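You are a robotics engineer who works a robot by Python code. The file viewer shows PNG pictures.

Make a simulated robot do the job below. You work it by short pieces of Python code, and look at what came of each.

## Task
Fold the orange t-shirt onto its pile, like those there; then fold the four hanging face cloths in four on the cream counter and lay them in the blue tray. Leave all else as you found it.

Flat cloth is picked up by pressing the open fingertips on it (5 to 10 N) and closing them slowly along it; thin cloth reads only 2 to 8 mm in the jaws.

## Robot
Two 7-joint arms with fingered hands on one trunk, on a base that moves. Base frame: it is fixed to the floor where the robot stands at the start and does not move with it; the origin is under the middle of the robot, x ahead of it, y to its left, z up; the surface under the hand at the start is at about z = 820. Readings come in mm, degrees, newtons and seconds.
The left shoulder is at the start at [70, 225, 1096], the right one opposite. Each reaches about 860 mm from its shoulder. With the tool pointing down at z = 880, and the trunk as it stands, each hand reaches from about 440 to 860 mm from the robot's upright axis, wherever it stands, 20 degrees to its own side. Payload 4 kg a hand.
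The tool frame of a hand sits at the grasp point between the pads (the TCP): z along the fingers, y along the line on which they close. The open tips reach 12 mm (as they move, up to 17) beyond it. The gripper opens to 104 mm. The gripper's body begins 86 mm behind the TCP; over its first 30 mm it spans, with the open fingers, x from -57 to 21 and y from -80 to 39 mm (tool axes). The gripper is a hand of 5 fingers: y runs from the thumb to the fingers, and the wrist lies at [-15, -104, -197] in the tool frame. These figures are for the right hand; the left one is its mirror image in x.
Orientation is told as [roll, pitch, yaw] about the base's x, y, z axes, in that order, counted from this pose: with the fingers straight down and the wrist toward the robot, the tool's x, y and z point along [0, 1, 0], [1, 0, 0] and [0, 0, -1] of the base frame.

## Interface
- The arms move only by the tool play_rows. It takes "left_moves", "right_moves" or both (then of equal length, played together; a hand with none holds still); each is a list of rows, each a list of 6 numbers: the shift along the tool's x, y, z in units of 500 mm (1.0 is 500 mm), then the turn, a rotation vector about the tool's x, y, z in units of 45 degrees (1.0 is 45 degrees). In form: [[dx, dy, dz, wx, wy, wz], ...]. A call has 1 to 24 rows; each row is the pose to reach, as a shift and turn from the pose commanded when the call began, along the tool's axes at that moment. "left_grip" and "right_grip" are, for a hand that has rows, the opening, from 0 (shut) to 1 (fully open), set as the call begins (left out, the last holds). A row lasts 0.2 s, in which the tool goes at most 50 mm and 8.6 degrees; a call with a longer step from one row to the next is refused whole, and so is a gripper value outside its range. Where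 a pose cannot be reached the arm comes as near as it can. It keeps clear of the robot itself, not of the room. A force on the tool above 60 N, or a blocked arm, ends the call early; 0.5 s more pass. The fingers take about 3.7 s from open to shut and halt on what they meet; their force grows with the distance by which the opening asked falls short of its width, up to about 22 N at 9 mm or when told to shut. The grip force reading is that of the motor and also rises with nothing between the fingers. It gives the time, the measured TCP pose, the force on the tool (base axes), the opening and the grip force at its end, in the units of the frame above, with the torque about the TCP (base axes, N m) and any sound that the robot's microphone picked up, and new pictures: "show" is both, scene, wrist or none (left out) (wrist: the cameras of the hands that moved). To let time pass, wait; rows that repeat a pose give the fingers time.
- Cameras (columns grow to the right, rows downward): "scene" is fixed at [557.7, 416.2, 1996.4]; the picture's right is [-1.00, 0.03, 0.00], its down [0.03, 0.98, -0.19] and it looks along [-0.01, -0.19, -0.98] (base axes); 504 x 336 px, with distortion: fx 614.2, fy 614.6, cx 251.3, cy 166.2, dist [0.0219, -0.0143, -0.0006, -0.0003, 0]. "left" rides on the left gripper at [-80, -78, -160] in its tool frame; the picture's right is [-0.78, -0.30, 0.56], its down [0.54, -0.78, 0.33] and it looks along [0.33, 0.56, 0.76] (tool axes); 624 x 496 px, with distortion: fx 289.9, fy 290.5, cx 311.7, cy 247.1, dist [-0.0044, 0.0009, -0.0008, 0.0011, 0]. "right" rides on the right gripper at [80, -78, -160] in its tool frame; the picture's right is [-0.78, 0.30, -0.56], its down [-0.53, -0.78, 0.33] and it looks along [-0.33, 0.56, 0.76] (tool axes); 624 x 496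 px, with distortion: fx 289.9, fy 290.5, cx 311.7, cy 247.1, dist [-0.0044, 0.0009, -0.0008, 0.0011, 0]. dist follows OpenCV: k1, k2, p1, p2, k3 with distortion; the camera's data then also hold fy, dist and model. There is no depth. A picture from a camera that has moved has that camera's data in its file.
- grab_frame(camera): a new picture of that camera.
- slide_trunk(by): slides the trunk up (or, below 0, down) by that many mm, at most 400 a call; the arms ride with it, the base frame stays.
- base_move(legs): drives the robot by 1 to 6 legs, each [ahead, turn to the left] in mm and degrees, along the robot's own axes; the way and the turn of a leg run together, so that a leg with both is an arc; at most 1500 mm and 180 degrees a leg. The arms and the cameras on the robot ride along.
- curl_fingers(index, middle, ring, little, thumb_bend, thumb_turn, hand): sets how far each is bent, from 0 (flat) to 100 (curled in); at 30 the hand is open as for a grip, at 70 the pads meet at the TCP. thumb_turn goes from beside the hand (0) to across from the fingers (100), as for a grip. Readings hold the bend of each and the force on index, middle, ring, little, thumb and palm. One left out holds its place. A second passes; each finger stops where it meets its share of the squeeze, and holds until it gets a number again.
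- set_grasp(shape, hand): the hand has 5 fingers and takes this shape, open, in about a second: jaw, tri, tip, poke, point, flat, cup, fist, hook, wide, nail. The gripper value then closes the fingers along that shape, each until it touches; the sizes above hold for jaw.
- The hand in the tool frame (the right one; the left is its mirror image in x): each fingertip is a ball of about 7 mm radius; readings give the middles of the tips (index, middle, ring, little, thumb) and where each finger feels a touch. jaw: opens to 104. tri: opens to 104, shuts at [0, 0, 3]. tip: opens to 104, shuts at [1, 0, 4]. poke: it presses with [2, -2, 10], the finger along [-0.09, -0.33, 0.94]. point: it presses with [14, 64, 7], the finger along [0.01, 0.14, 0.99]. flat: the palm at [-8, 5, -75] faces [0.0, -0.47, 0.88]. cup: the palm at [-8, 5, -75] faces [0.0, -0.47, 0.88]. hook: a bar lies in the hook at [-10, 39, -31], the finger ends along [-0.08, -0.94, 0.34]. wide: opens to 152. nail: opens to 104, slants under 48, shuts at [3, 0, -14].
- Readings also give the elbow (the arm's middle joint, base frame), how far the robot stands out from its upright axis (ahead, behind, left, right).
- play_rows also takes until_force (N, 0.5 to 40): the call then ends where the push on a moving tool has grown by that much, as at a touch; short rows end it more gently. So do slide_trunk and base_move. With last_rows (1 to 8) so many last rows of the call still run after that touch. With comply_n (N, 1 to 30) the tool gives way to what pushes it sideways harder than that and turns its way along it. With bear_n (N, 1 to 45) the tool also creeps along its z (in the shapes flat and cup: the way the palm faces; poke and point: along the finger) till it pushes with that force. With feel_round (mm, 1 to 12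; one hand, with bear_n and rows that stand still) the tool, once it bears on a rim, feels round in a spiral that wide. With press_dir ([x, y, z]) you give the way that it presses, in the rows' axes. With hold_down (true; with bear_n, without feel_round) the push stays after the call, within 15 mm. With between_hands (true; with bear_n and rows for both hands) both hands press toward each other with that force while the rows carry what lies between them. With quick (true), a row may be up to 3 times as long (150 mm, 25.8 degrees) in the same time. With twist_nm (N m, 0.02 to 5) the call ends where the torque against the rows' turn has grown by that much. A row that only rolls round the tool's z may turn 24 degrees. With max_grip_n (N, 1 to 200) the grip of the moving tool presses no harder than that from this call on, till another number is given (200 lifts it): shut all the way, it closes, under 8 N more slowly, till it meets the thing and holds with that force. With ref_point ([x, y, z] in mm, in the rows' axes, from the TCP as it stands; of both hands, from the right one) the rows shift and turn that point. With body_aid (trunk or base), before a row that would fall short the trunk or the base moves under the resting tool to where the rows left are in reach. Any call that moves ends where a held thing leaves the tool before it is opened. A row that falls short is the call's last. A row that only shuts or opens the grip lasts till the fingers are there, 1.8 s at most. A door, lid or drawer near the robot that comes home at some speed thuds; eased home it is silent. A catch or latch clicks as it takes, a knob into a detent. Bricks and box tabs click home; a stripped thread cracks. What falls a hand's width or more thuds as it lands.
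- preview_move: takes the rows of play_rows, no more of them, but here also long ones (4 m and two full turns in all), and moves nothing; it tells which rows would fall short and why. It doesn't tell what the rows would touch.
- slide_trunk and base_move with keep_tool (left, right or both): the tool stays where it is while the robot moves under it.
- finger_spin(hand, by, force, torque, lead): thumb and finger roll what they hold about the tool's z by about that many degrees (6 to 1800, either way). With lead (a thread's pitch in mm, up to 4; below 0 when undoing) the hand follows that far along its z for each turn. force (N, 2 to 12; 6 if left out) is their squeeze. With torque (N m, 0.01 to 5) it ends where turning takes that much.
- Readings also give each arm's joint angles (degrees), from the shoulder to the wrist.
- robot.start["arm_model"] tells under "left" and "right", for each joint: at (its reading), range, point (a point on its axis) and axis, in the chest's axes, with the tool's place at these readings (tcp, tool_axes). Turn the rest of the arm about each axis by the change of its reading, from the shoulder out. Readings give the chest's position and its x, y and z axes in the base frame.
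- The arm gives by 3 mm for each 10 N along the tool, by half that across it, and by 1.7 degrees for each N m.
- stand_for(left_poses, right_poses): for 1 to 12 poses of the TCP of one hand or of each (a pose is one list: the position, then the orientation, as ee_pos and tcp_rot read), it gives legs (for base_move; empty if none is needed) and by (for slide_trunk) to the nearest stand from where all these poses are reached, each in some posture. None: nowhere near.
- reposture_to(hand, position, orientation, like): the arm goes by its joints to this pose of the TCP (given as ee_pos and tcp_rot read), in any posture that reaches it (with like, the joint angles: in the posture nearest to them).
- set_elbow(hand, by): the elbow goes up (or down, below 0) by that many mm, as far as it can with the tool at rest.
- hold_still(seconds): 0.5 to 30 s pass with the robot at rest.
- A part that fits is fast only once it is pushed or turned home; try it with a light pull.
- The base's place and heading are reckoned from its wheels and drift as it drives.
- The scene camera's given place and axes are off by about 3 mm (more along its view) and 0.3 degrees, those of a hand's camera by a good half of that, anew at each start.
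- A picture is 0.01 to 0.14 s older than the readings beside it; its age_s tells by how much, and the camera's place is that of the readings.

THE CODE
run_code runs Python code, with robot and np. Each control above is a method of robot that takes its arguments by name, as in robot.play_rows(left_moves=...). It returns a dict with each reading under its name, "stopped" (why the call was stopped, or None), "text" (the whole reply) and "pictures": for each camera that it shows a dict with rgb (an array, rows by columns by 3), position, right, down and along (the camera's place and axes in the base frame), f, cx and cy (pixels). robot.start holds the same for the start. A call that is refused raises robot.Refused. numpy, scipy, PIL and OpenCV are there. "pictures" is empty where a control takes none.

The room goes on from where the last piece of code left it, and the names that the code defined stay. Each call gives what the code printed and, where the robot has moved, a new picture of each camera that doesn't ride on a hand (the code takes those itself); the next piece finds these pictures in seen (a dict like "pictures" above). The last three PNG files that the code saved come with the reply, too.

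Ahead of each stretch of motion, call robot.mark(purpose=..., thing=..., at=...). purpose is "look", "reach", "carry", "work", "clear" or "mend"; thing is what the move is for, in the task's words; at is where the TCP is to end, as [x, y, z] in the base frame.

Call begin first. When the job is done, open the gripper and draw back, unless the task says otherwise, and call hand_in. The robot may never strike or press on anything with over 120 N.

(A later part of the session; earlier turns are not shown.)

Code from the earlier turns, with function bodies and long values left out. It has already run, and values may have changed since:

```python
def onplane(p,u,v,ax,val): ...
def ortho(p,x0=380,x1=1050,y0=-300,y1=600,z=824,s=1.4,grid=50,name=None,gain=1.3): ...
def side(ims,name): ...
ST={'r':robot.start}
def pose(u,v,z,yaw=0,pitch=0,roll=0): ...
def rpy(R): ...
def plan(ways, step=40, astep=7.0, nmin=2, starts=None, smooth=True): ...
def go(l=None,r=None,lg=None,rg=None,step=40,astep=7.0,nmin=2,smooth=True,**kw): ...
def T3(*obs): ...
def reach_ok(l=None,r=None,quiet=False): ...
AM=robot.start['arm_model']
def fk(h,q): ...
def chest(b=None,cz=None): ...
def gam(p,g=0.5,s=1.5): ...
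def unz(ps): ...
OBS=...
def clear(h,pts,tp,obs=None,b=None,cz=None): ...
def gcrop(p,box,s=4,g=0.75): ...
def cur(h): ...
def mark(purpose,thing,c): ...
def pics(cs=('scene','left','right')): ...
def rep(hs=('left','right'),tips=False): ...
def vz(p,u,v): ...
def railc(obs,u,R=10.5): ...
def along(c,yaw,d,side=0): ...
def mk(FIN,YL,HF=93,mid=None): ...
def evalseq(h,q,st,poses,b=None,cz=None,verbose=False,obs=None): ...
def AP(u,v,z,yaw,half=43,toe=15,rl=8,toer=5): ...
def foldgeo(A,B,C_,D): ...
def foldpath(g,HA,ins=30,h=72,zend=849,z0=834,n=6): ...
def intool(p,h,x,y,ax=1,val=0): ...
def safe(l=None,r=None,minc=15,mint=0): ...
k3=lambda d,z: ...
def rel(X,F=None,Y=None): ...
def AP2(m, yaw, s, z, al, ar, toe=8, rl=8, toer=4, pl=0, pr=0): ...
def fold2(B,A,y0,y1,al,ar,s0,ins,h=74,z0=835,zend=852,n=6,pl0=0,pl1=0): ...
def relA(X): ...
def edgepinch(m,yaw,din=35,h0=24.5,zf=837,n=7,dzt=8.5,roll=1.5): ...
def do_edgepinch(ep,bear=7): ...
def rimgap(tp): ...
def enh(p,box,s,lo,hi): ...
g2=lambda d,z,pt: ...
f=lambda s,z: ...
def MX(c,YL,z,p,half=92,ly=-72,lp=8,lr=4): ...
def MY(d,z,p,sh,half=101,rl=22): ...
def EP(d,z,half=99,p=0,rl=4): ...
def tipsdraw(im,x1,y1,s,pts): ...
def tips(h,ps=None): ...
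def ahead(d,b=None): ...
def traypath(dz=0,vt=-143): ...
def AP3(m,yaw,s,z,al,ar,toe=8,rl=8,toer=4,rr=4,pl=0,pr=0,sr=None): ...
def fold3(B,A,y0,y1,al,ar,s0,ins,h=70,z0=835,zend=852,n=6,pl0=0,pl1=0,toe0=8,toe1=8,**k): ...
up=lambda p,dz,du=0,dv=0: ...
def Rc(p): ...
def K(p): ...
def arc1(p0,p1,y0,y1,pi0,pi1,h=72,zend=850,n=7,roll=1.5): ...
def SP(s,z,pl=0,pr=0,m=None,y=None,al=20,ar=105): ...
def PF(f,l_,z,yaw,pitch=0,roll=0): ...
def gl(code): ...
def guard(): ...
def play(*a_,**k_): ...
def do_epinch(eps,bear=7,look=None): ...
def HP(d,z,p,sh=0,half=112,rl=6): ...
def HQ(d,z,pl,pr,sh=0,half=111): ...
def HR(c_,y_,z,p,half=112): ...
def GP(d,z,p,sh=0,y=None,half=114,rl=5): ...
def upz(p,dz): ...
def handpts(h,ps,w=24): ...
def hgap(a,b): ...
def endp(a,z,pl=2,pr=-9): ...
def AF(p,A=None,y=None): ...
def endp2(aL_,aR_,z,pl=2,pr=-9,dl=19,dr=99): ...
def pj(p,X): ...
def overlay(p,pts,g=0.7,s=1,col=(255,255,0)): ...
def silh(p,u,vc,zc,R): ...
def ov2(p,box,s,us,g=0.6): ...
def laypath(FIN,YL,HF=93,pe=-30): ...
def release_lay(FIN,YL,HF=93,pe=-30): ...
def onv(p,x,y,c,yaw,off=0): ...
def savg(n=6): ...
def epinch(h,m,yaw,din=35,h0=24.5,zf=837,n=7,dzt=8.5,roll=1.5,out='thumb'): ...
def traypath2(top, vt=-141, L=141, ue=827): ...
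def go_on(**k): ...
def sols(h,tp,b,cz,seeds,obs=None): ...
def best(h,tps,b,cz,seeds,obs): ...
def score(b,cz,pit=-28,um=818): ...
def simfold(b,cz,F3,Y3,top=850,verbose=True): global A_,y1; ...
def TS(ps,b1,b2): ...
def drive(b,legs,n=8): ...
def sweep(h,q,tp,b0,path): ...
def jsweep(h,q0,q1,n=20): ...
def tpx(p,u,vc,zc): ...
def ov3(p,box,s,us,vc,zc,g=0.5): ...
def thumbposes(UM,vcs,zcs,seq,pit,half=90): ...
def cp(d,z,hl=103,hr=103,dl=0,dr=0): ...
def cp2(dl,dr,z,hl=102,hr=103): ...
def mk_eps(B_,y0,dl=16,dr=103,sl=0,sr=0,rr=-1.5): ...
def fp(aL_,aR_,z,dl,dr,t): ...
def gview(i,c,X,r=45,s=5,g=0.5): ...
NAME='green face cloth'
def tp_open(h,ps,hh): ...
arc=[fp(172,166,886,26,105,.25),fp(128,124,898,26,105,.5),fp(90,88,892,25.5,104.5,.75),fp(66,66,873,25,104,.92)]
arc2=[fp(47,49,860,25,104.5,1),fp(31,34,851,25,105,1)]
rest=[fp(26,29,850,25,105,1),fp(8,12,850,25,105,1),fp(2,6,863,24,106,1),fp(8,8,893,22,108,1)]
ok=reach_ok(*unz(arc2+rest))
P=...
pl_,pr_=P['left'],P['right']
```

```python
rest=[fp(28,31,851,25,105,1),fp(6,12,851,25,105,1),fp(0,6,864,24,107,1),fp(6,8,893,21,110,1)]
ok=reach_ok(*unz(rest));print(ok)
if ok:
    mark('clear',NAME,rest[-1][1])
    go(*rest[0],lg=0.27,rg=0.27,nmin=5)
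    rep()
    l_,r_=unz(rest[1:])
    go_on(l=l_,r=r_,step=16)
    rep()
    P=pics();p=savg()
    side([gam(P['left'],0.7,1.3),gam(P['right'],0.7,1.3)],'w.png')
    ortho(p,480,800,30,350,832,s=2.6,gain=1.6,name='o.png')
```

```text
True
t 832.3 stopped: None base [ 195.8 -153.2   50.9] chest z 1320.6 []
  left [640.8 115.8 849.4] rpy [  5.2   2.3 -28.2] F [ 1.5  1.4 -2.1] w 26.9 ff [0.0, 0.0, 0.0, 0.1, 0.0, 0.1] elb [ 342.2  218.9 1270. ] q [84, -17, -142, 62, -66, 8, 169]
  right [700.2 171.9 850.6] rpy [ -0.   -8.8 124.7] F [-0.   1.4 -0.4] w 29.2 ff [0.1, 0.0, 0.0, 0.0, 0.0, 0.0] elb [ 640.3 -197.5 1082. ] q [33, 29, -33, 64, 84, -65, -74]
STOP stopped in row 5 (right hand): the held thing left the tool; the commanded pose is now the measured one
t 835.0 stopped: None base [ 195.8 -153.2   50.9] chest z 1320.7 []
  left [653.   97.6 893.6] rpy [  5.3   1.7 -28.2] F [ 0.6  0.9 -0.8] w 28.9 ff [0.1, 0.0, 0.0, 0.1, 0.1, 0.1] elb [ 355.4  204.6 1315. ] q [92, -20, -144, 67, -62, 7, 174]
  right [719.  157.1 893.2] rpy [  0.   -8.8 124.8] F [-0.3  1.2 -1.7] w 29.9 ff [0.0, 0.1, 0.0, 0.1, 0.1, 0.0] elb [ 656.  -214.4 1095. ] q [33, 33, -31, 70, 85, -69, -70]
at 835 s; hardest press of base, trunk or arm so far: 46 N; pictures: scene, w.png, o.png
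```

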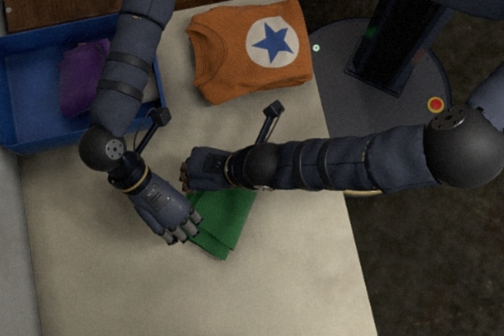

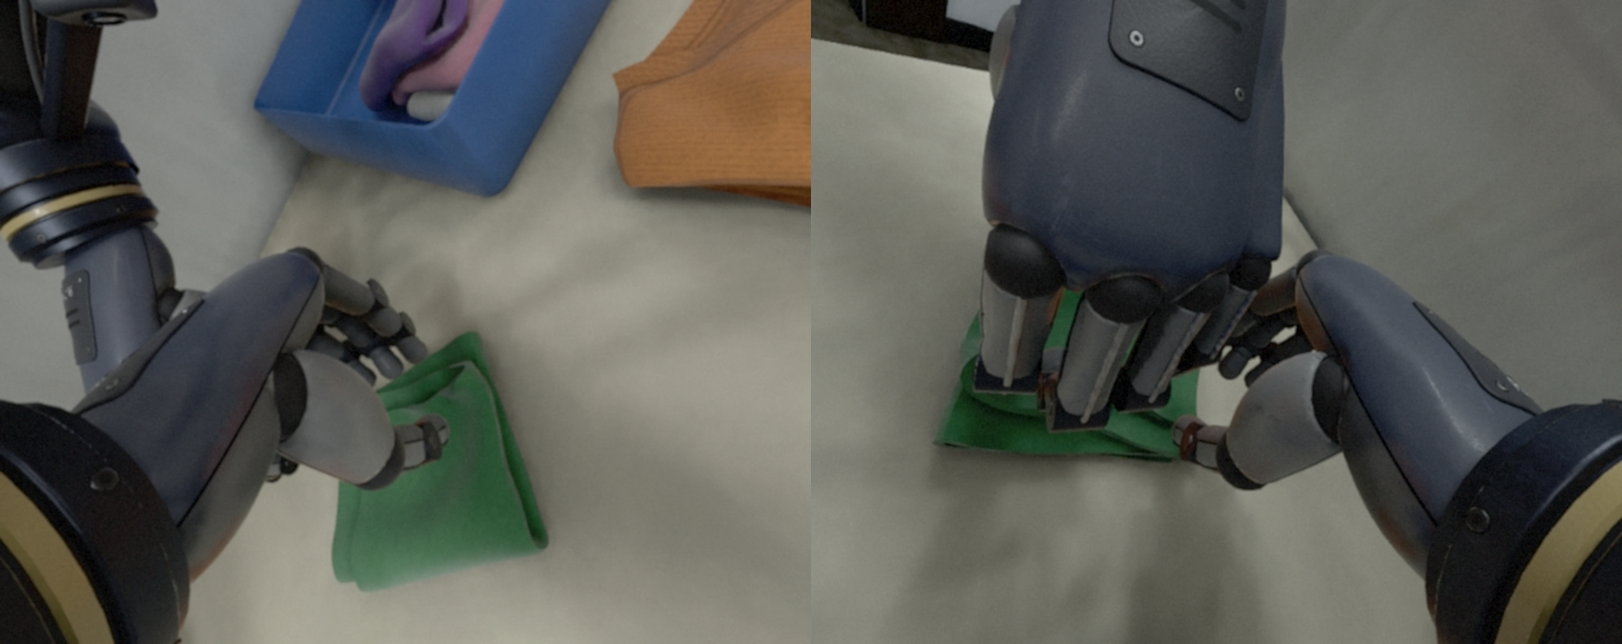

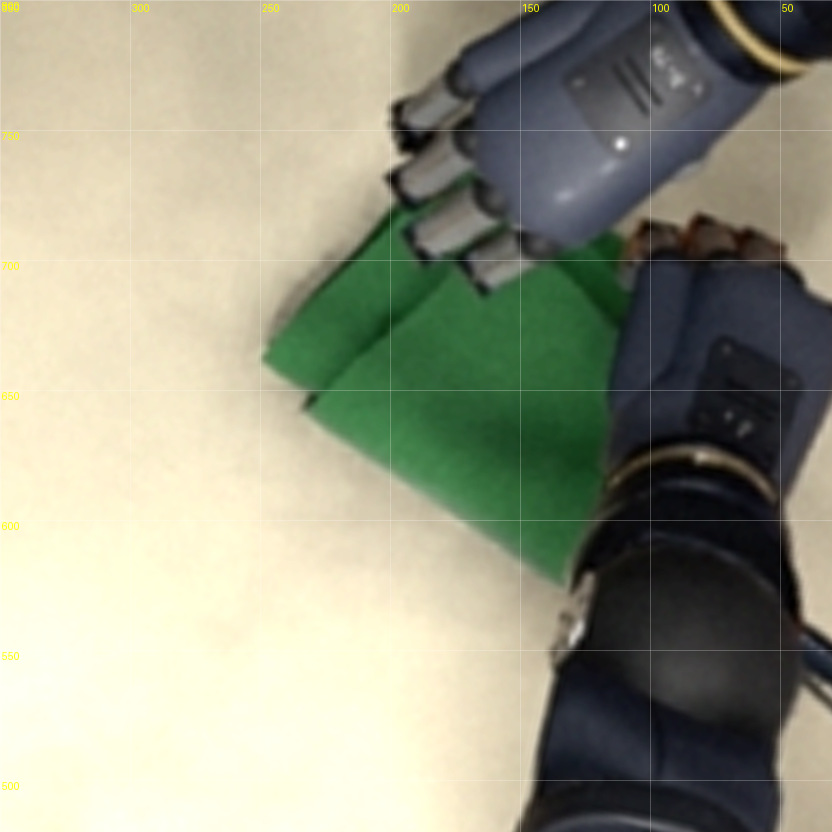

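```python
pl_,pr_=P['left'],P['right']
b=ortho(pl_,530,800,10,280,834,s=3,gain=1.7,grid=20);c=ortho(pr_,530,800,10,280,834,s=3,gain=1.7,grid=20)
side([b,c],'o2.png')
side([gcrop(pl_,(240,230,440,470),4,0.6),gcrop(pr_,(70,200,350,400),4,0.55)],'z.png')
print(T3((pl_,474/1.3,333/1.3),(pr_,(935-811)/1.3,441/1.3)))
```

```text
(array([674. ,  58.4, 837.6]), [0.2, 0.2])
at 835 s; hardest press of base, trunk or arm so far: 46 N; pictures: o2.png, z.png
```

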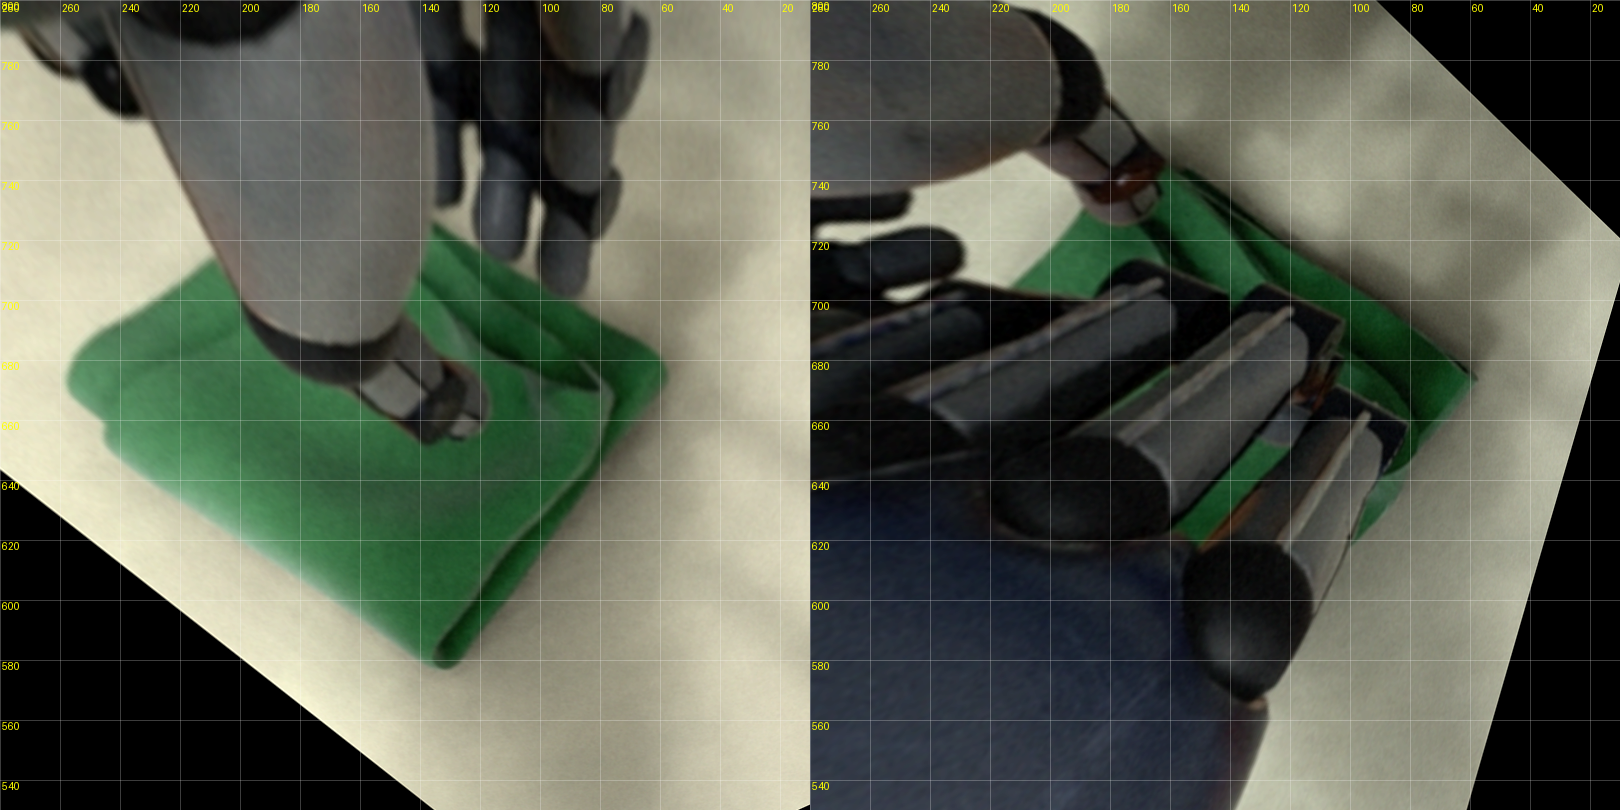

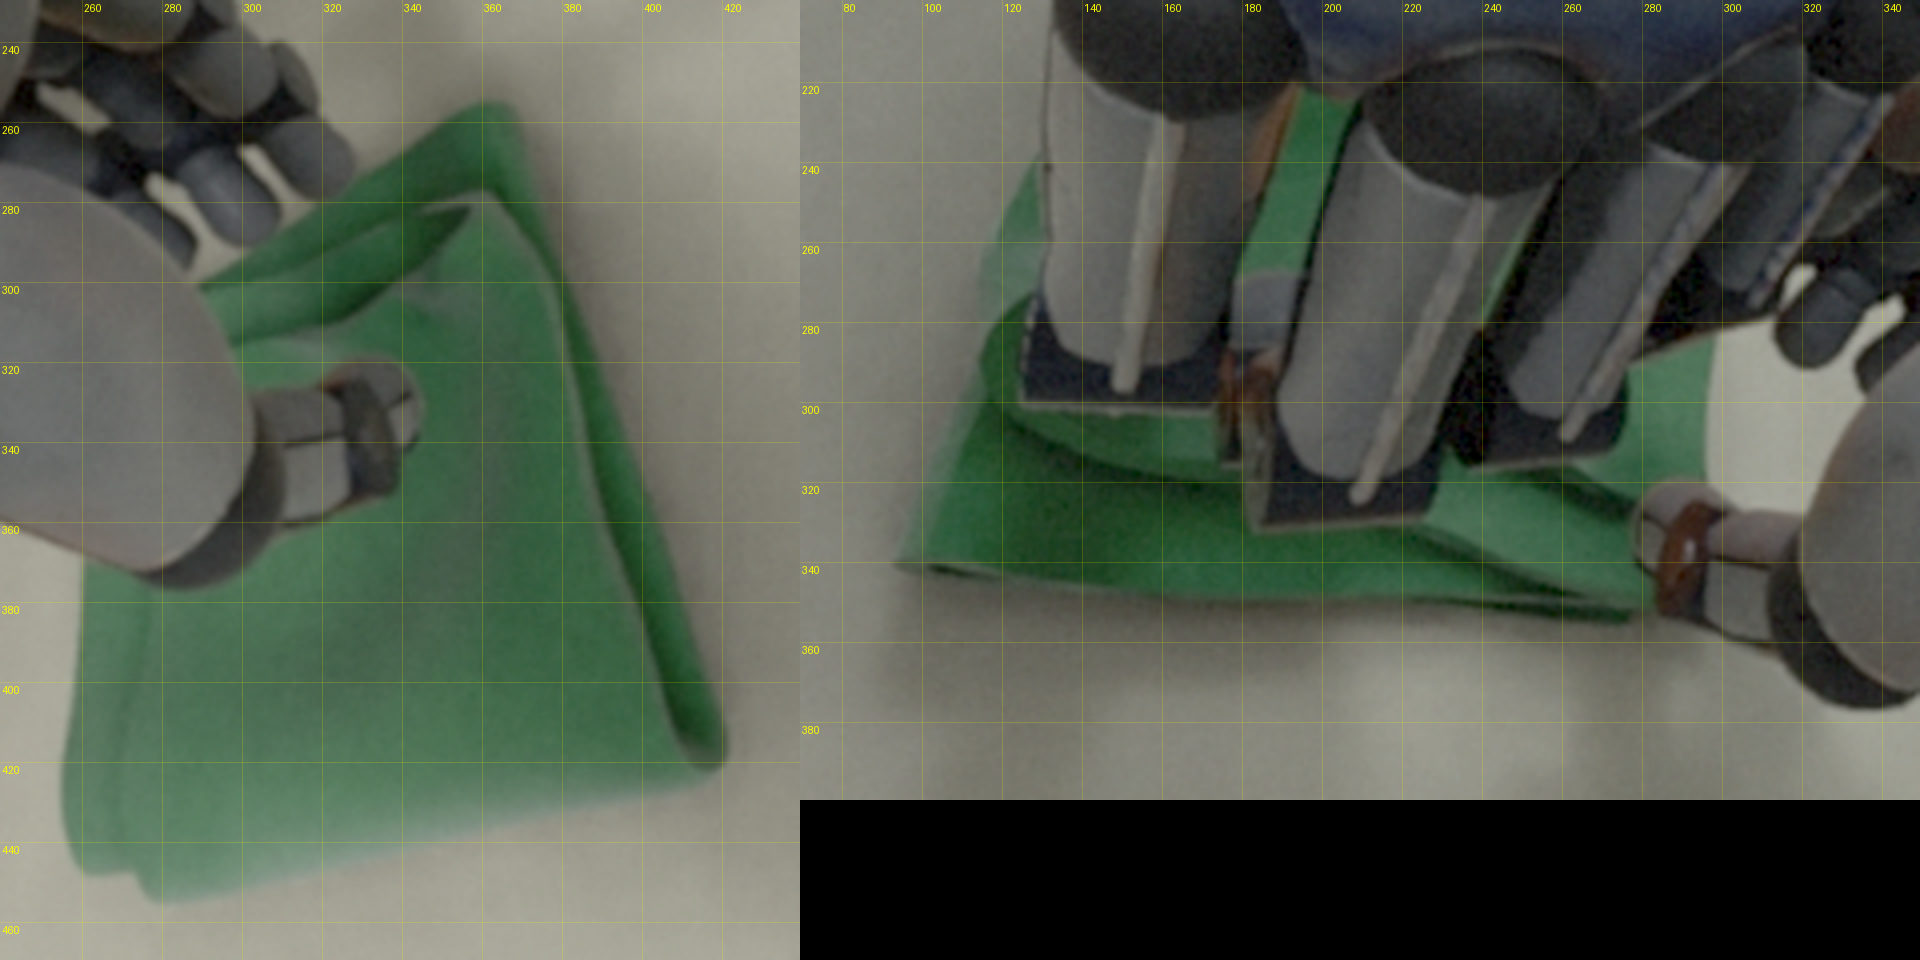

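```python
print(OBS)
m=(621,97.5);ym=53.5
for yy in (53.5,46,40):
    ep=epinch('right',m,yy,din=44,h0=28.5,zf=837.8,n=7,dzt=10,roll=1.5)
    wr=[pose(715,170,908,108,-6,0),pose(668,150,902,yy+22,-8,1),upz(ep[0],30)]
    print(yy,ep[0][0],ep[-1][0],rpy(ep[-1][1]))
    safe(None,wr+ep[:8],minc=8,mint=-10)
```

```text
{'wall': ((320, 535, 0), (1100, 700, 2500)), 'lowc': ((940, 447, 1150), (970, 535, 1172)), 'upc': ((940, 447, 1370), (970, 535, 1392)), 'counter': ((417, -262, 785), (1020, 535, 821)), 'back': ((1018, -900, 0), (1200, 700, 2500)), 'tray': ((715, -245, 821), (722, -26, 918)), 'fan': ((695, -620, 800), (1018, -295, 1250)), 'cab': ((480, -1200, 0), (1018, -268, 800)), 'upr': ((395, 447, 1370), (950, 535, 1392)), 'pile': ((418, -235, 821), (655, -35, 900)), 'trayL': ((715, -32, 821), (1018, -26, 918)), 'trayR': ((715, -245, 821), (1018, -238, 918)), 'lowr': ((395, 449, 1152), (950, 535, 1170))}
53.5 [630.1 109.8 836.2] [641.9 125.7 835.6] [  1.5 -36.   53.5]
right end q [-14, 9, -13, 100, -30, -17, 40] elb [ 414. -320.  999.] err 0 {'fan': 11, 'pile': -3, 'torso': 33}
46 [631.6 108.5 836.2] [645.4 122.7 835.6] [  1.5 -36.   46. ]
right end q [-14, 6, -14, 99, -47, -23, 55] elb [ 398. -310.  998.] err 0 {'fan': 11, 'pile': 1, 'torso': 15}
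40 [632.7 107.4 836.2] [647.9 120.  835.6] [  1.5 -36.   40. ]
right end q [-13, 7, -18, 99, -57, -31, 68] elb [ 404. -307.  997.] err 0 {'fan': 12, 'pile': 5, 'torso': 10}
at 835 s; hardest press of base, trunk or arm so far: 46 N; pictures: none, as the robot has not moved
```

```python
def epinch2(m,yaw,din=44,h0=28.5,zf=837.8,n=7,dzt=10,roll=1.5,thmax=29):
    res=[];tp_=None
    for hh in np.r_[np.linspace(h0,8.5,n+1),8.5,8.5,8.5]:
        th=min(np.arcsin(dzt/(2*hh)),np.radians(thmax))
        if tp_ is not None: th=min(th,tp_+np.radians(6.5))
        tp_=th;a_=din-hh*np.cos(th)-3.5*np.sin(th);z_=zf-dzt+hh*np.sin(th)+3.5*np.cos(th)
        res.append(pose(*along(m,yaw,a_),z_,yaw=yaw,pitch=-np.degrees(th),roll=roll))
    return res
ep=epinch2(m,51)
wl=[pose(585,160,930,-22,0,4),pose(525,265,965,6,-10,0),pose(505,305,988,25,-18,0),pose(500,320,1000,35,-22,0)]
wr=[pose(708,178,905,112,-7,0),pose(680,185,903,92,-8,0),pose(645,160,895,66,-9,1),upz(ep[0],30)]
pl=plan({'left':wl,'right':wr},step=44)
print(len(pl['left']),[round(hgap(a,b)) for a,b in zip(pl['left'],pl['right'])])
print(safe(wl,wr,minc=8,mint=-10))
q0=ST['r']['right_joint angles']
o,Q=evalseq('right',q0,cur('right'),wr+ep[:9],verbose=True)
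```

```text
14 [10, 18, 28, 40, 55, 74, 93, 109, 124, 118, 106, 100, 107, 114]
left end q [102, 22, -140, 113, 4, -57, 128] elb [ 172.  352. 1368.] err 28 {'torso': 12}
right end q [-4, 20, -22, 112, -5, -58, 32] elb [ 492. -311. 1007.] err 0 {'fan': 24}
False
   r [708. 178. 905.] (0, 49, 30, 'fan') [32, 33, -33, 78, 75, -61, -50] [ 651. -222. 1090.]
   r [680. 185. 903.] (0, 52, 23, 'fan') [24, 33, -32, 92, 51, -52, -17] [ 627. -247. 1068.]
   r [645. 160. 895.] (0, 37, 30, 'fan') [9, 24, -26, 107, 14, -58, 18] [ 555. -272. 1023.]
   r [631. 109. 866.] (0, 32, 53, 'torso') [-5, 19, -21, 112, -5, -58, 31] [ 488. -310. 1006.]
   r [631. 109. 836.] (0, 34, 51, 'torso') [-6, 18, -22, 107, -7, -52, 32] [ 482. -311. 1004.]
   r [632. 112. 836.] (0, 37, 51, 'torso') [-6, 18, -22, 107, -8, -51, 33] [ 480. -311. 1004.]
   r [634. 114. 836.] (0, 37, 50, 'pile') [-6, 18, -21, 106, -9, -49, 33] [ 477. -311. 1004.]
   r [636. 116. 836.] (0, 38, 47, 'pile') [-7, 17, -21, 106, -11, -47, 34] [ 474. -313. 1003.]
   r [638. 118. 836.] (0, 38, 42, 'pile') [-8, 17, -21, 105, -14, -43, 35] [ 467. -315. 1003.]
   r [640. 120. 836.] (0, 38, 34, 'pile') [-9, 15, -20, 104, -18, -38, 37] [ 457. -318. 1002.]
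   r [641. 123. 836.] (0, 35, 18, 'pile') [-12, 12, -17, 103, -25, -30, 39] [ 435. -319. 1000.]
   r [643. 125. 835.] (0, 33, 10, 'pile') [-13, 10, -15, 101, -29, -25, 41] [ 422. -317.  999.]
   r [643. 125. 835.] (0, 33, 10, 'pile') [-13, 10, -15, 101, -29, -25, 41] [ 422. -317.  999.]
at 835 s; hardest press of base, trunk or arm so far: 46 N; pictures: none, as the robot has not moved
```

```python
print(AM['left']['range'])
o,Q=evalseq('left',ST['r']['left_joint angles'],cur('left'),wl,verbose=True)
print(reach_ok(wl,wr))
wl2=[pose(590,170,915,-24,0,4),pose(530,255,935,-8,-8,2),pose(500,305,955,12,-16,0),pose(495,320,965,22,-20,0)]
o,Q=evalseq('left',ST['r']['left_joint angles'],cur('left'),wl2,verbose=True)
print(reach_ok(wl2,wr))
```

```text
[[-66.0, 170.0], [-23.0, 147.0], [-147.0, 147.0], [2.0, 144.0], [-164.0, 164.0], [-115.0, 115.0], [-172.0, 172.0]]
   l [585. 160. 930.] (7, 2, 11, 'torso') [101, -5, -144, 84, -58, 2, 170] [ 303.  268. 1365.]
   l [525. 265. 965.] (26, 2, 33, 'torso') [102, 18, -144, 92, -53, -7, 170] [ 192.  344. 1369.]
   l [505. 305. 988.] (0, 4, 63, 'torso') [103, 22, -142, 111, 1, -45, 125] [ 171.  351. 1375.]
   l [ 500.  320. 1000.] (0, 6, 70, 'torso') [102, 22, -140, 113, 4, -57, 128] [ 173.  351. 1370.]
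left hand would fall short: row 1, 2 (row 1: joint 3, 7 at its end (1 is at the shoulder); short by 62.0 mm and 4.0 degrees; another posture of the arm reaches the last pose; with body_aid the robot looks for a place from which the rows are in reach)
False
   l [590. 170. 915.] (2, 2, 10, 'torso') [98, -6, -145, 82, -60, 1, 170] [ 306.  267. 1353.]
   l [530. 255. 935.] (11, 2, 34, 'torso') [100, 13, -145, 95, -21, -13, 130] [ 218.  333. 1361.]
   l [500. 305. 955.] (0, 2, 60, 'torso') [100, 24, -145, 104, -15, -31, 130] [ 163.  356. 1358.]
   l [495. 320. 965.] (0, 2, 74, 'torso') [99, 24, -144, 108, -11, -43, 131] [ 159.  358. 1355.]
left hand would fall short: row 2 (row 2: joint 3, 7 at its end (1 is at the shoulder); short by 106.0 mm and 18.0 degrees; another posture of the arm reaches the last pose; with body_aid the robot looks for a place from which the rows are in reach)
False
at 835 s; hardest press of base, trunk or arm so far: 46 N; pictures: scene
```

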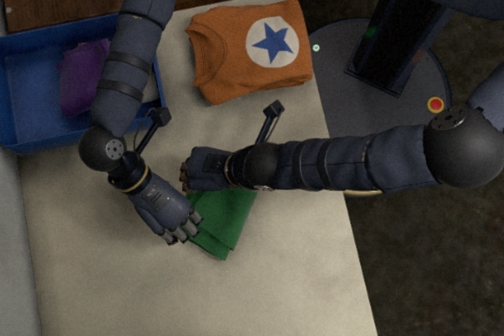

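```python
def fkp(h,q):
    o,Rz=chest(None,None);p,R,pts,axs=fk(h,q);return Rz@p+o,Rz@R,pts@Rz.T+o
qa=np.array(ST['r']['left_joint angles'],float);print(qa,fkp('left',qa)[0],cur('left')[0])
qb=np.array([73,24,-118,96,-8,-42,112.])
wl=[]
for t in (0.25,0.5,0.75,1):
    p_,R_,pts=fkp('left',qa+(qb-qa)*t);print(t,p_,rpy(R_),pts[3],clear('left',pts,(p_,R_)));wl.append((p_,R_))
print(reach_ok(wl,wr))
```

```text
[  92.   -20.2 -143.7   67.   -61.6    7.1  173.7] [652.   93.8 893.5] [653.   97.6 893.6]
0.25 [645.5  86.7 902.1] [ -4.  -11.8 -20.8] [ 319.8  251.6 1290.7] {'wall': 228, 'lowc': 447, 'upc': 542, 'counter': 147, 'back': 382, 'tray': 176, 'fan': 373, 'cab': 387, 'upr': 169, 'pile': 152, 'trayL': 176, 'trayR': 356, 'lowr': 181, 'torso': 23}
0.5 [640.7 120.1 917.6] [ -9.5 -21.4  -6.5] [ 273.9  293.  1264.9] {'wall': 191, 'lowc': 448, 'upc': 549, 'counter': 148, 'back': 410, 'tray': 216, 'fan': 400, 'cab': 405, 'upr': 167, 'pile': 165, 'trayL': 216, 'trayR': 382, 'lowr': 151, 'torso': 39}
0.75 [616.  185.2 921.5] [-11.2 -24.3  10.6] [ 219.3  324.1 1240.9] {'wall': 179, 'lowc': 456, 'upc': 556, 'counter': 147, 'back': 449, 'tray': 271, 'fan': 433, 'cab': 428, 'upr': 195, 'pile': 183, 'trayL': 271, 'trayR': 413, 'lowr': 146, 'torso': 55}
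1 [557.1 258.7 908.7] [ -8.  -20.5  25.9] [ 158.   344.2 1221.8] {'wall': 194, 'lowc': 485, 'upc': 582, 'counter': 141, 'back': 503, 'tray': 306, 'fan': 476, 'cab': 457, 'upr': 242, 'pile': 207, 'trayL': 306, 'trayR': 453, 'lowr': 158, 'torso': 70}
True
at 835 s; hardest press of base, trunk or arm so far: 46 N; pictures: scene
```

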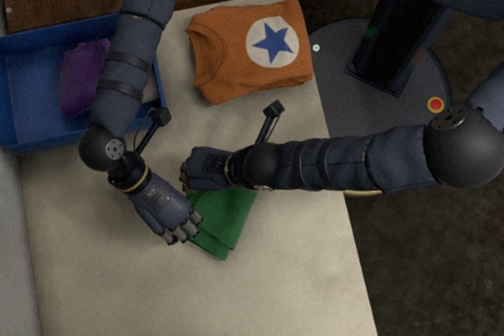

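```python
wl=[pose(628,108,906,-21,-11,-3),pose(575,170,922,-7,-20,-8),pose(525,262,942,12,-24,-8),pose(500,315,962,26,-22,-5)]
wr=[pose(720,170,902,118,-8,0),pose(695,190,904,98,-8,0),pose(652,165,895,70,-9,1),upz(ep[0],30)]
pl=plan({'left':wl,'right':wr},step=44)
print(len(pl['left']),[round(hgap(a,b)) for a,b in zip(pl['left'],pl['right'])])
print(safe(wl,wr,minc=8,mint=-10), reach_ok(pl['left'],pl['right']))
o,Q=evalseq('left',ST['r']['left_joint angles'],cur('left'),wl,verbose=True)
```

```text
13 [4, 13, 21, 27, 32, 41, 51, 66, 87, 109, 111, 117, 123]
left end q [97, 25, -144, 107, -15, -44, 138] elb [ 158.  359. 1345.] err 0 {'torso': 11}
right end q [-5, 19, -22, 112, -5, -58, 32] elb [ 490. -311. 1006.] err 0 {'fan': 27}
True True
   l [628. 108. 906.] (0, 2, 10, 'torso') [91, -8, -141, 78, -57, -8, 169] [ 316.  258. 1312.]
   l [575. 170. 922.] (0, 3, 28, 'torso') [92, 7, -143, 92, -49, -25, 161] [ 250.  317. 1316.]
   l [525. 262. 942.] (0, 2, 51, 'torso') [94, 21, -145, 102, -36, -37, 150] [ 181.  352. 1325.]
   l [500. 315. 962.] (0, 2, 70, 'torso') [98, 24, -144, 107, -15, -45, 138] [ 160.  358. 1346.]
at 835 s; hardest press of base, trunk or arm so far: 46 N; pictures: scene
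```

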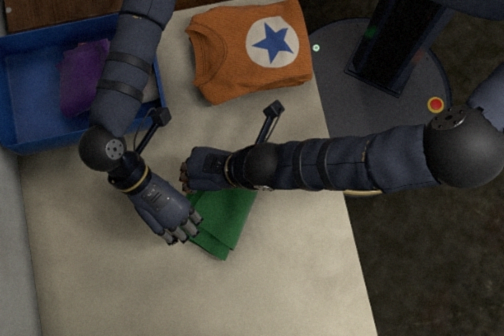

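```python
wr[-1]=upz(ep[0],36)
mark('reach',NAME,ep[0])
go(wl,wr,rg=0.41,step=44)
rep(tips=True)
P=pics();p=savg()
side([gam(P['left'],0.7,1.3),gam(P['right'],0.7,1.3)],'w.png')
pts=tp_open('right',ep[0],28.5)
side([tipsdraw(ortho(x,540,790,20,270,834,s=2.6,gain=1.7,grid=20),790,270,2.6,pts) for x in (p,P['left'],P['right'])],'o2.png')
```

```text
t 838.0 stopped: None base [ 195.8 -153.1   50.9] chest z 1320.4 []
  left [499.2 313.5 962.5] rpy [ -4.6 -21.8  25.8] F [ 0.3  1.1 -0.2] w 28.9 ff [0.0, 0.0, 0.0, 0.0, 0.0, 0.0] elb [ 103.1  371.7 1286. ] q [85, 35, -126, 108, -8, -42, 114]
    tips [[520.8, 317.1, 967.2], [513.4, 332.5, 966.3], [506.3, 347.6, 968.5], [496.4, 360.0, 979.0], [482.3, 304.9, 951.8]]
  right [630.9 108.9 872.1] rpy [  1.9 -10.2  51. ] F [ 0.2  1.7 -0.3] w 42.8 ff [0.0, 0.0, 0.0, 0.1, 0.0, 0.1] elb [ 484.6 -309.8 1005. ] q [-6, 19, -20, 114, -5, -58, 30]
    tips [[643.8, 134.2, 873.0], [657.6, 125.2, 874.1], [669.6, 113.8, 876.5], [682.1, 104.0, 888.3], [613.6, 87.5, 864.0]]
at 838 s; hardest press of base, trunk or arm so far: 46 N; pictures: scene, w.png, o2.png
```

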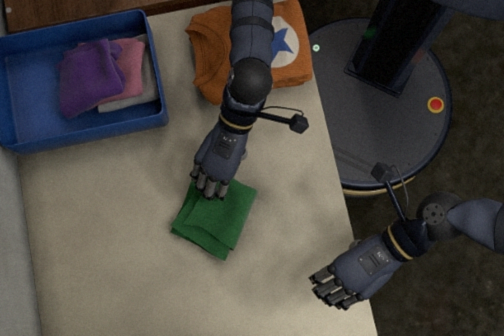

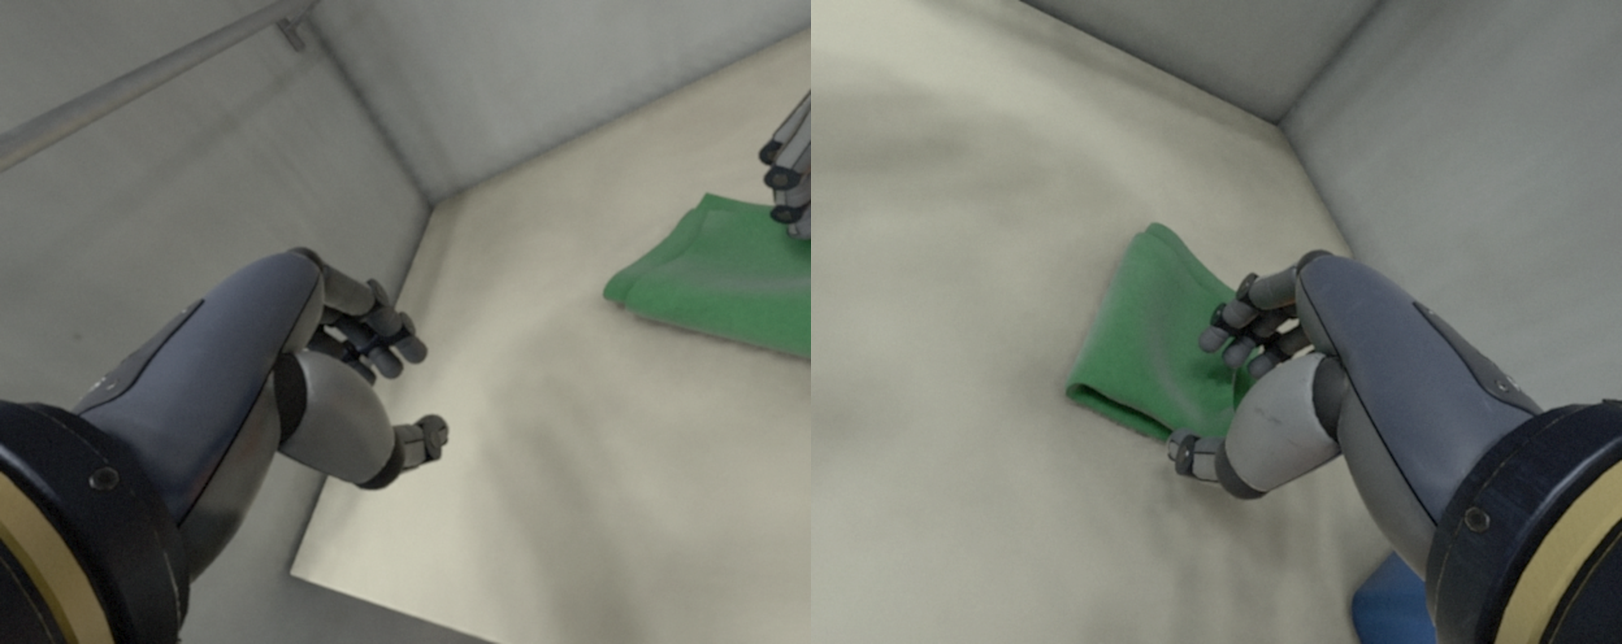

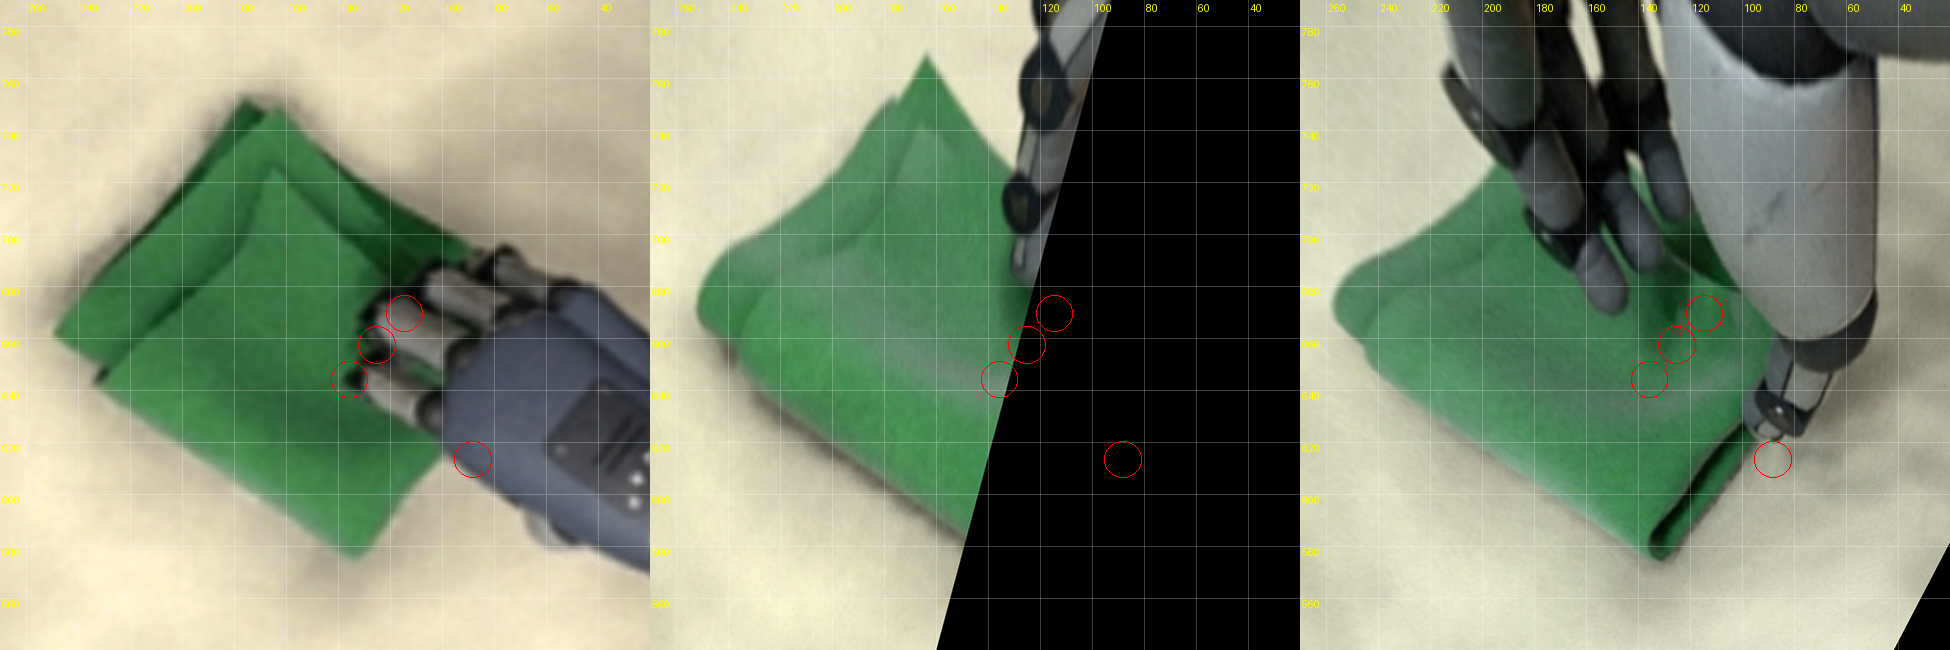

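```python
do_epinch({'right':ep})
c0=cur('right')[0]
mark('carry',NAME,pose(840,-146,900))
go(r=pose(*along(c0,51,5),c0[2]+42,51,-30,1.5),step=16)
rep(['right'],tips=True)
P=pics();p=savg()
side([gam(P['left'],0.7,1.3),gam(P['right'],0.7,1.3)],'w.png')
ortho(p,540,790,20,270,834,s=2.6,gain=1.7,grid=20,name='o.png')
```

```text
t 839.8 stopped: None base [ 195.8 -153.2   50.9] chest z 1320.5 []
  right [630.7 110.6 837.5] rpy [  1.3 -10.5  51.2] F [-0.6  1.2  6.2] w 41.5 ff [0.0, 0.1, 0.0, 0.0, 0.0, 0.0] elb [ 475.6 -308.8 1003. ] q [-6, 17, -20, 108, -7, -52, 31]
    tips [[643.5, 135.9, 838.5], [656.6, 125.4, 838.6], [669.3, 115.6, 842.3], [681.7, 105.8, 854.3], [613.5, 89.2, 829.3]]
t 842.3 stopped: None base [ 195.8 -153.1   50.9] chest z 1320.5 []
  right [641.1 123.8 840.1] rpy [  1.3 -28.9  51. ] F [-1.3 -0.8  7.5] w 0.3 ff [0.0, 0.1, 0.1, 0.0, 0.0, 0.0] elb [ 416.6 -315.9  999. ] q [-14, 10, -14, 103, -27, -25, 38]
    tips [[639.8, 133.6, 838.4], [655.6, 123.6, 838.7], [664.8, 108.6, 839.3], [671.9, 94.4, 851.0], [632.3, 114.9, 829.7]]
t 843.6 stopped: None base [ 195.8 -153.2   50.9] chest z 1320.7 []
  right [644.9 126.7 878.3] rpy [  1.8 -29.6  50.9] F [-2.3  0.4 -0.4] w 0.0 ff [0.0, 0.1, 0.0, 0.1, 0.0, 0.1] elb [ 438.1 -324.9 1003. ] q [-13, 14, -16, 109, -24, -32, 38]
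    tips [[643.5, 136.5, 876.8], [657.5, 126.4, 876.4], [664.9, 108.6, 877.0], [675.7, 97.1, 888.8], [636.9, 118.5, 867.4]]
at 845 s; hardest press of base, trunk or arm so far: 46 N; pictures: scene, w.png, o.png
```

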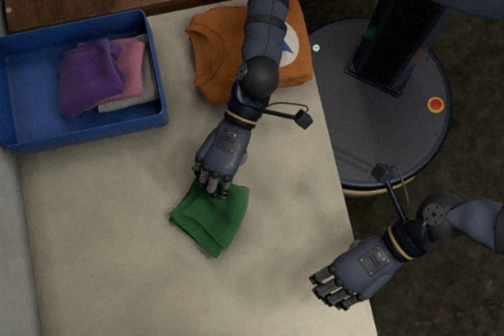

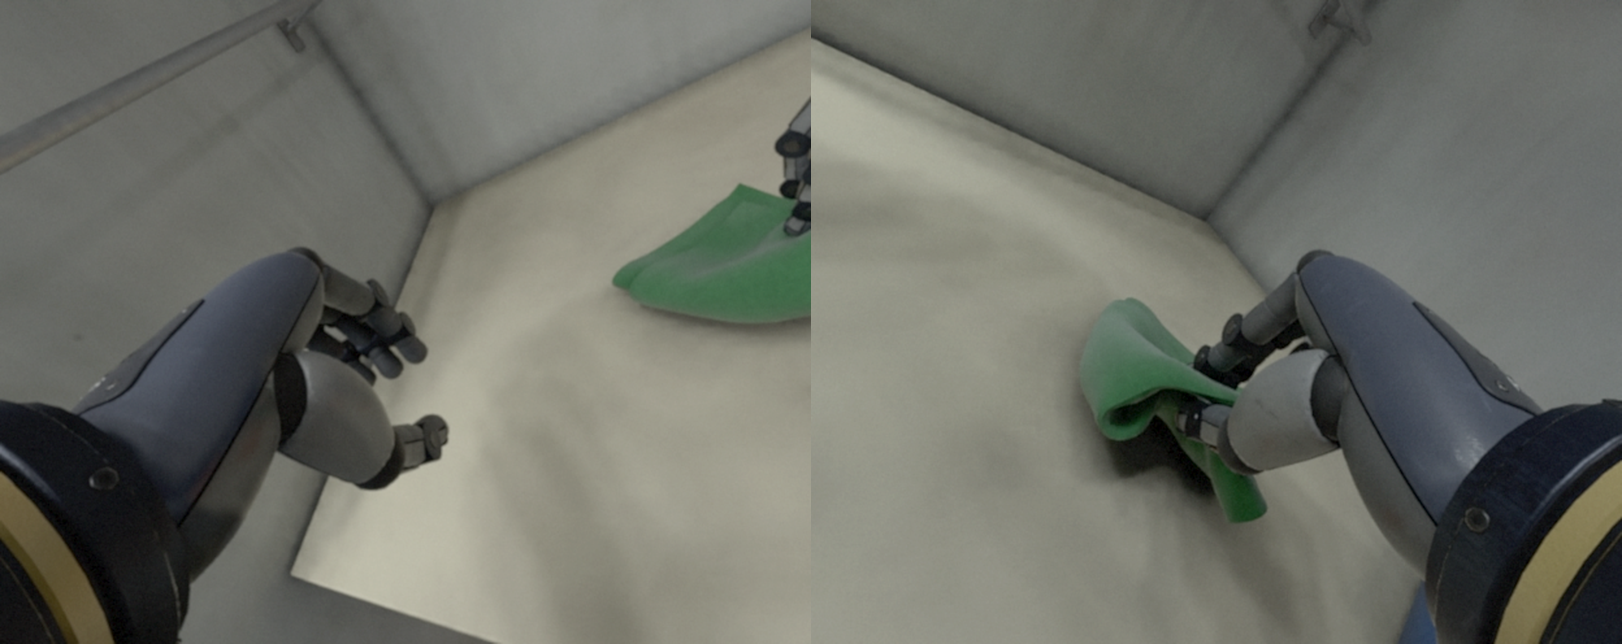

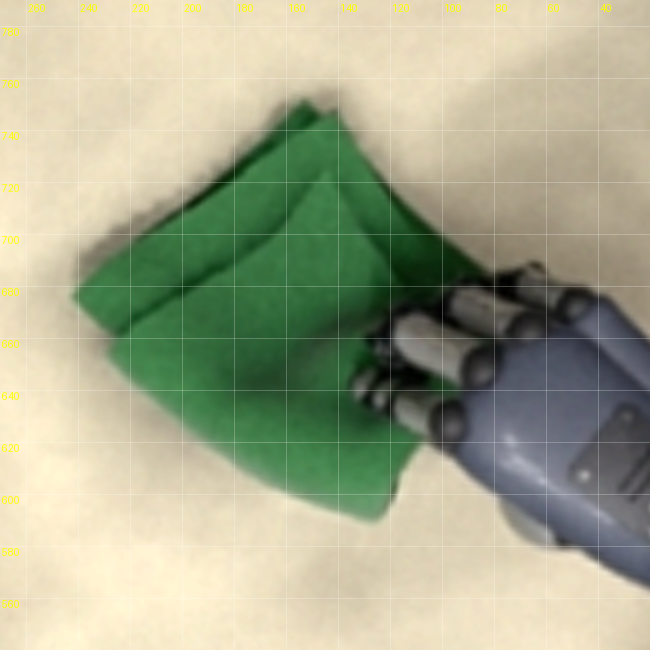

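```python
gcrop(P['right'],(190,220,380,420),5,0.5).save('z.png')
```

```text
at 845 s; hardest press of base, trunk or arm so far: 46 N; pictures: z.png
```

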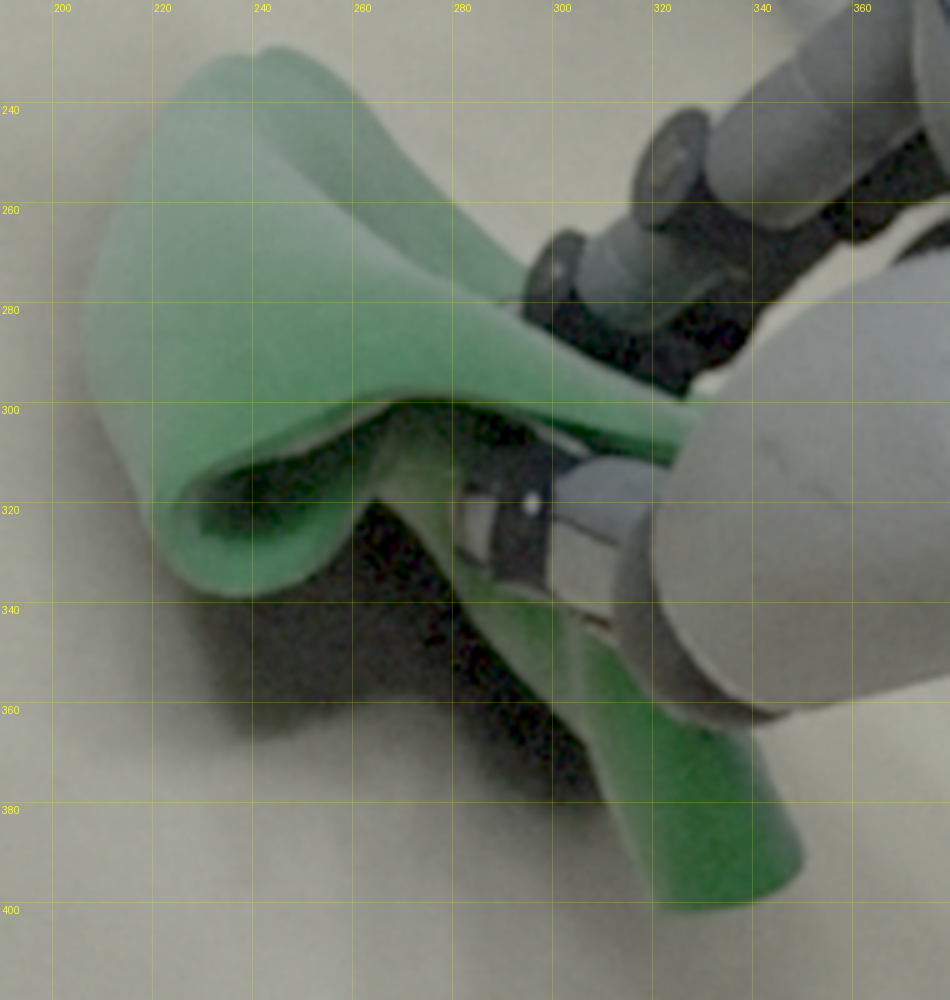

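```python
w=[pose(668,150,935,51,-33,1.5),pose(700,150,985,46,-36,1),pose(730,125,1025,36,-36,0.5)]
ok=safe(None,w,minc=8,mint=-10)
if ok:
    go(r=w,step=32)
    rep(['right'],tips=True)
    P=pics();p=savg()
    side([gam(P['left'],0.7,1.3),gam(P['right'],0.7,1.3)],'w.png')
    ortho(p,680,1030,-280,20,865,s=2.6,gain=1.9,grid=50,name='o.png')
```

```text
right end q [-1, 11, -11, 122, -26, -54, 35] elb [ 468. -267.  995.] err 0 {}
t 847.5 stopped: None base [ 195.8 -153.2   50.9] chest z 1320.1 []
  right [ 730.2  124.6 1025.1] rpy [  0.4 -36.1  36. ] F [-1.4  0.3  0.7] w 0.0 ff [0.0, 0.0, 0.0, 0.1, 0.1, 0.0] elb [ 475.8 -271.9  997. ] q [-1, 13, -12, 122, -27, -55, 37]
    tips [[731.7, 134.5, 1024.2], [743.7, 121.3, 1024.4], [745.5, 102.8, 1024.6], [750.9, 87.3, 1036.0], [722.0, 118.5, 1014.3]]
at 848 s; hardest press of base, trunk or arm so far: 46 N; pictures: scene, w.png, o.png
```

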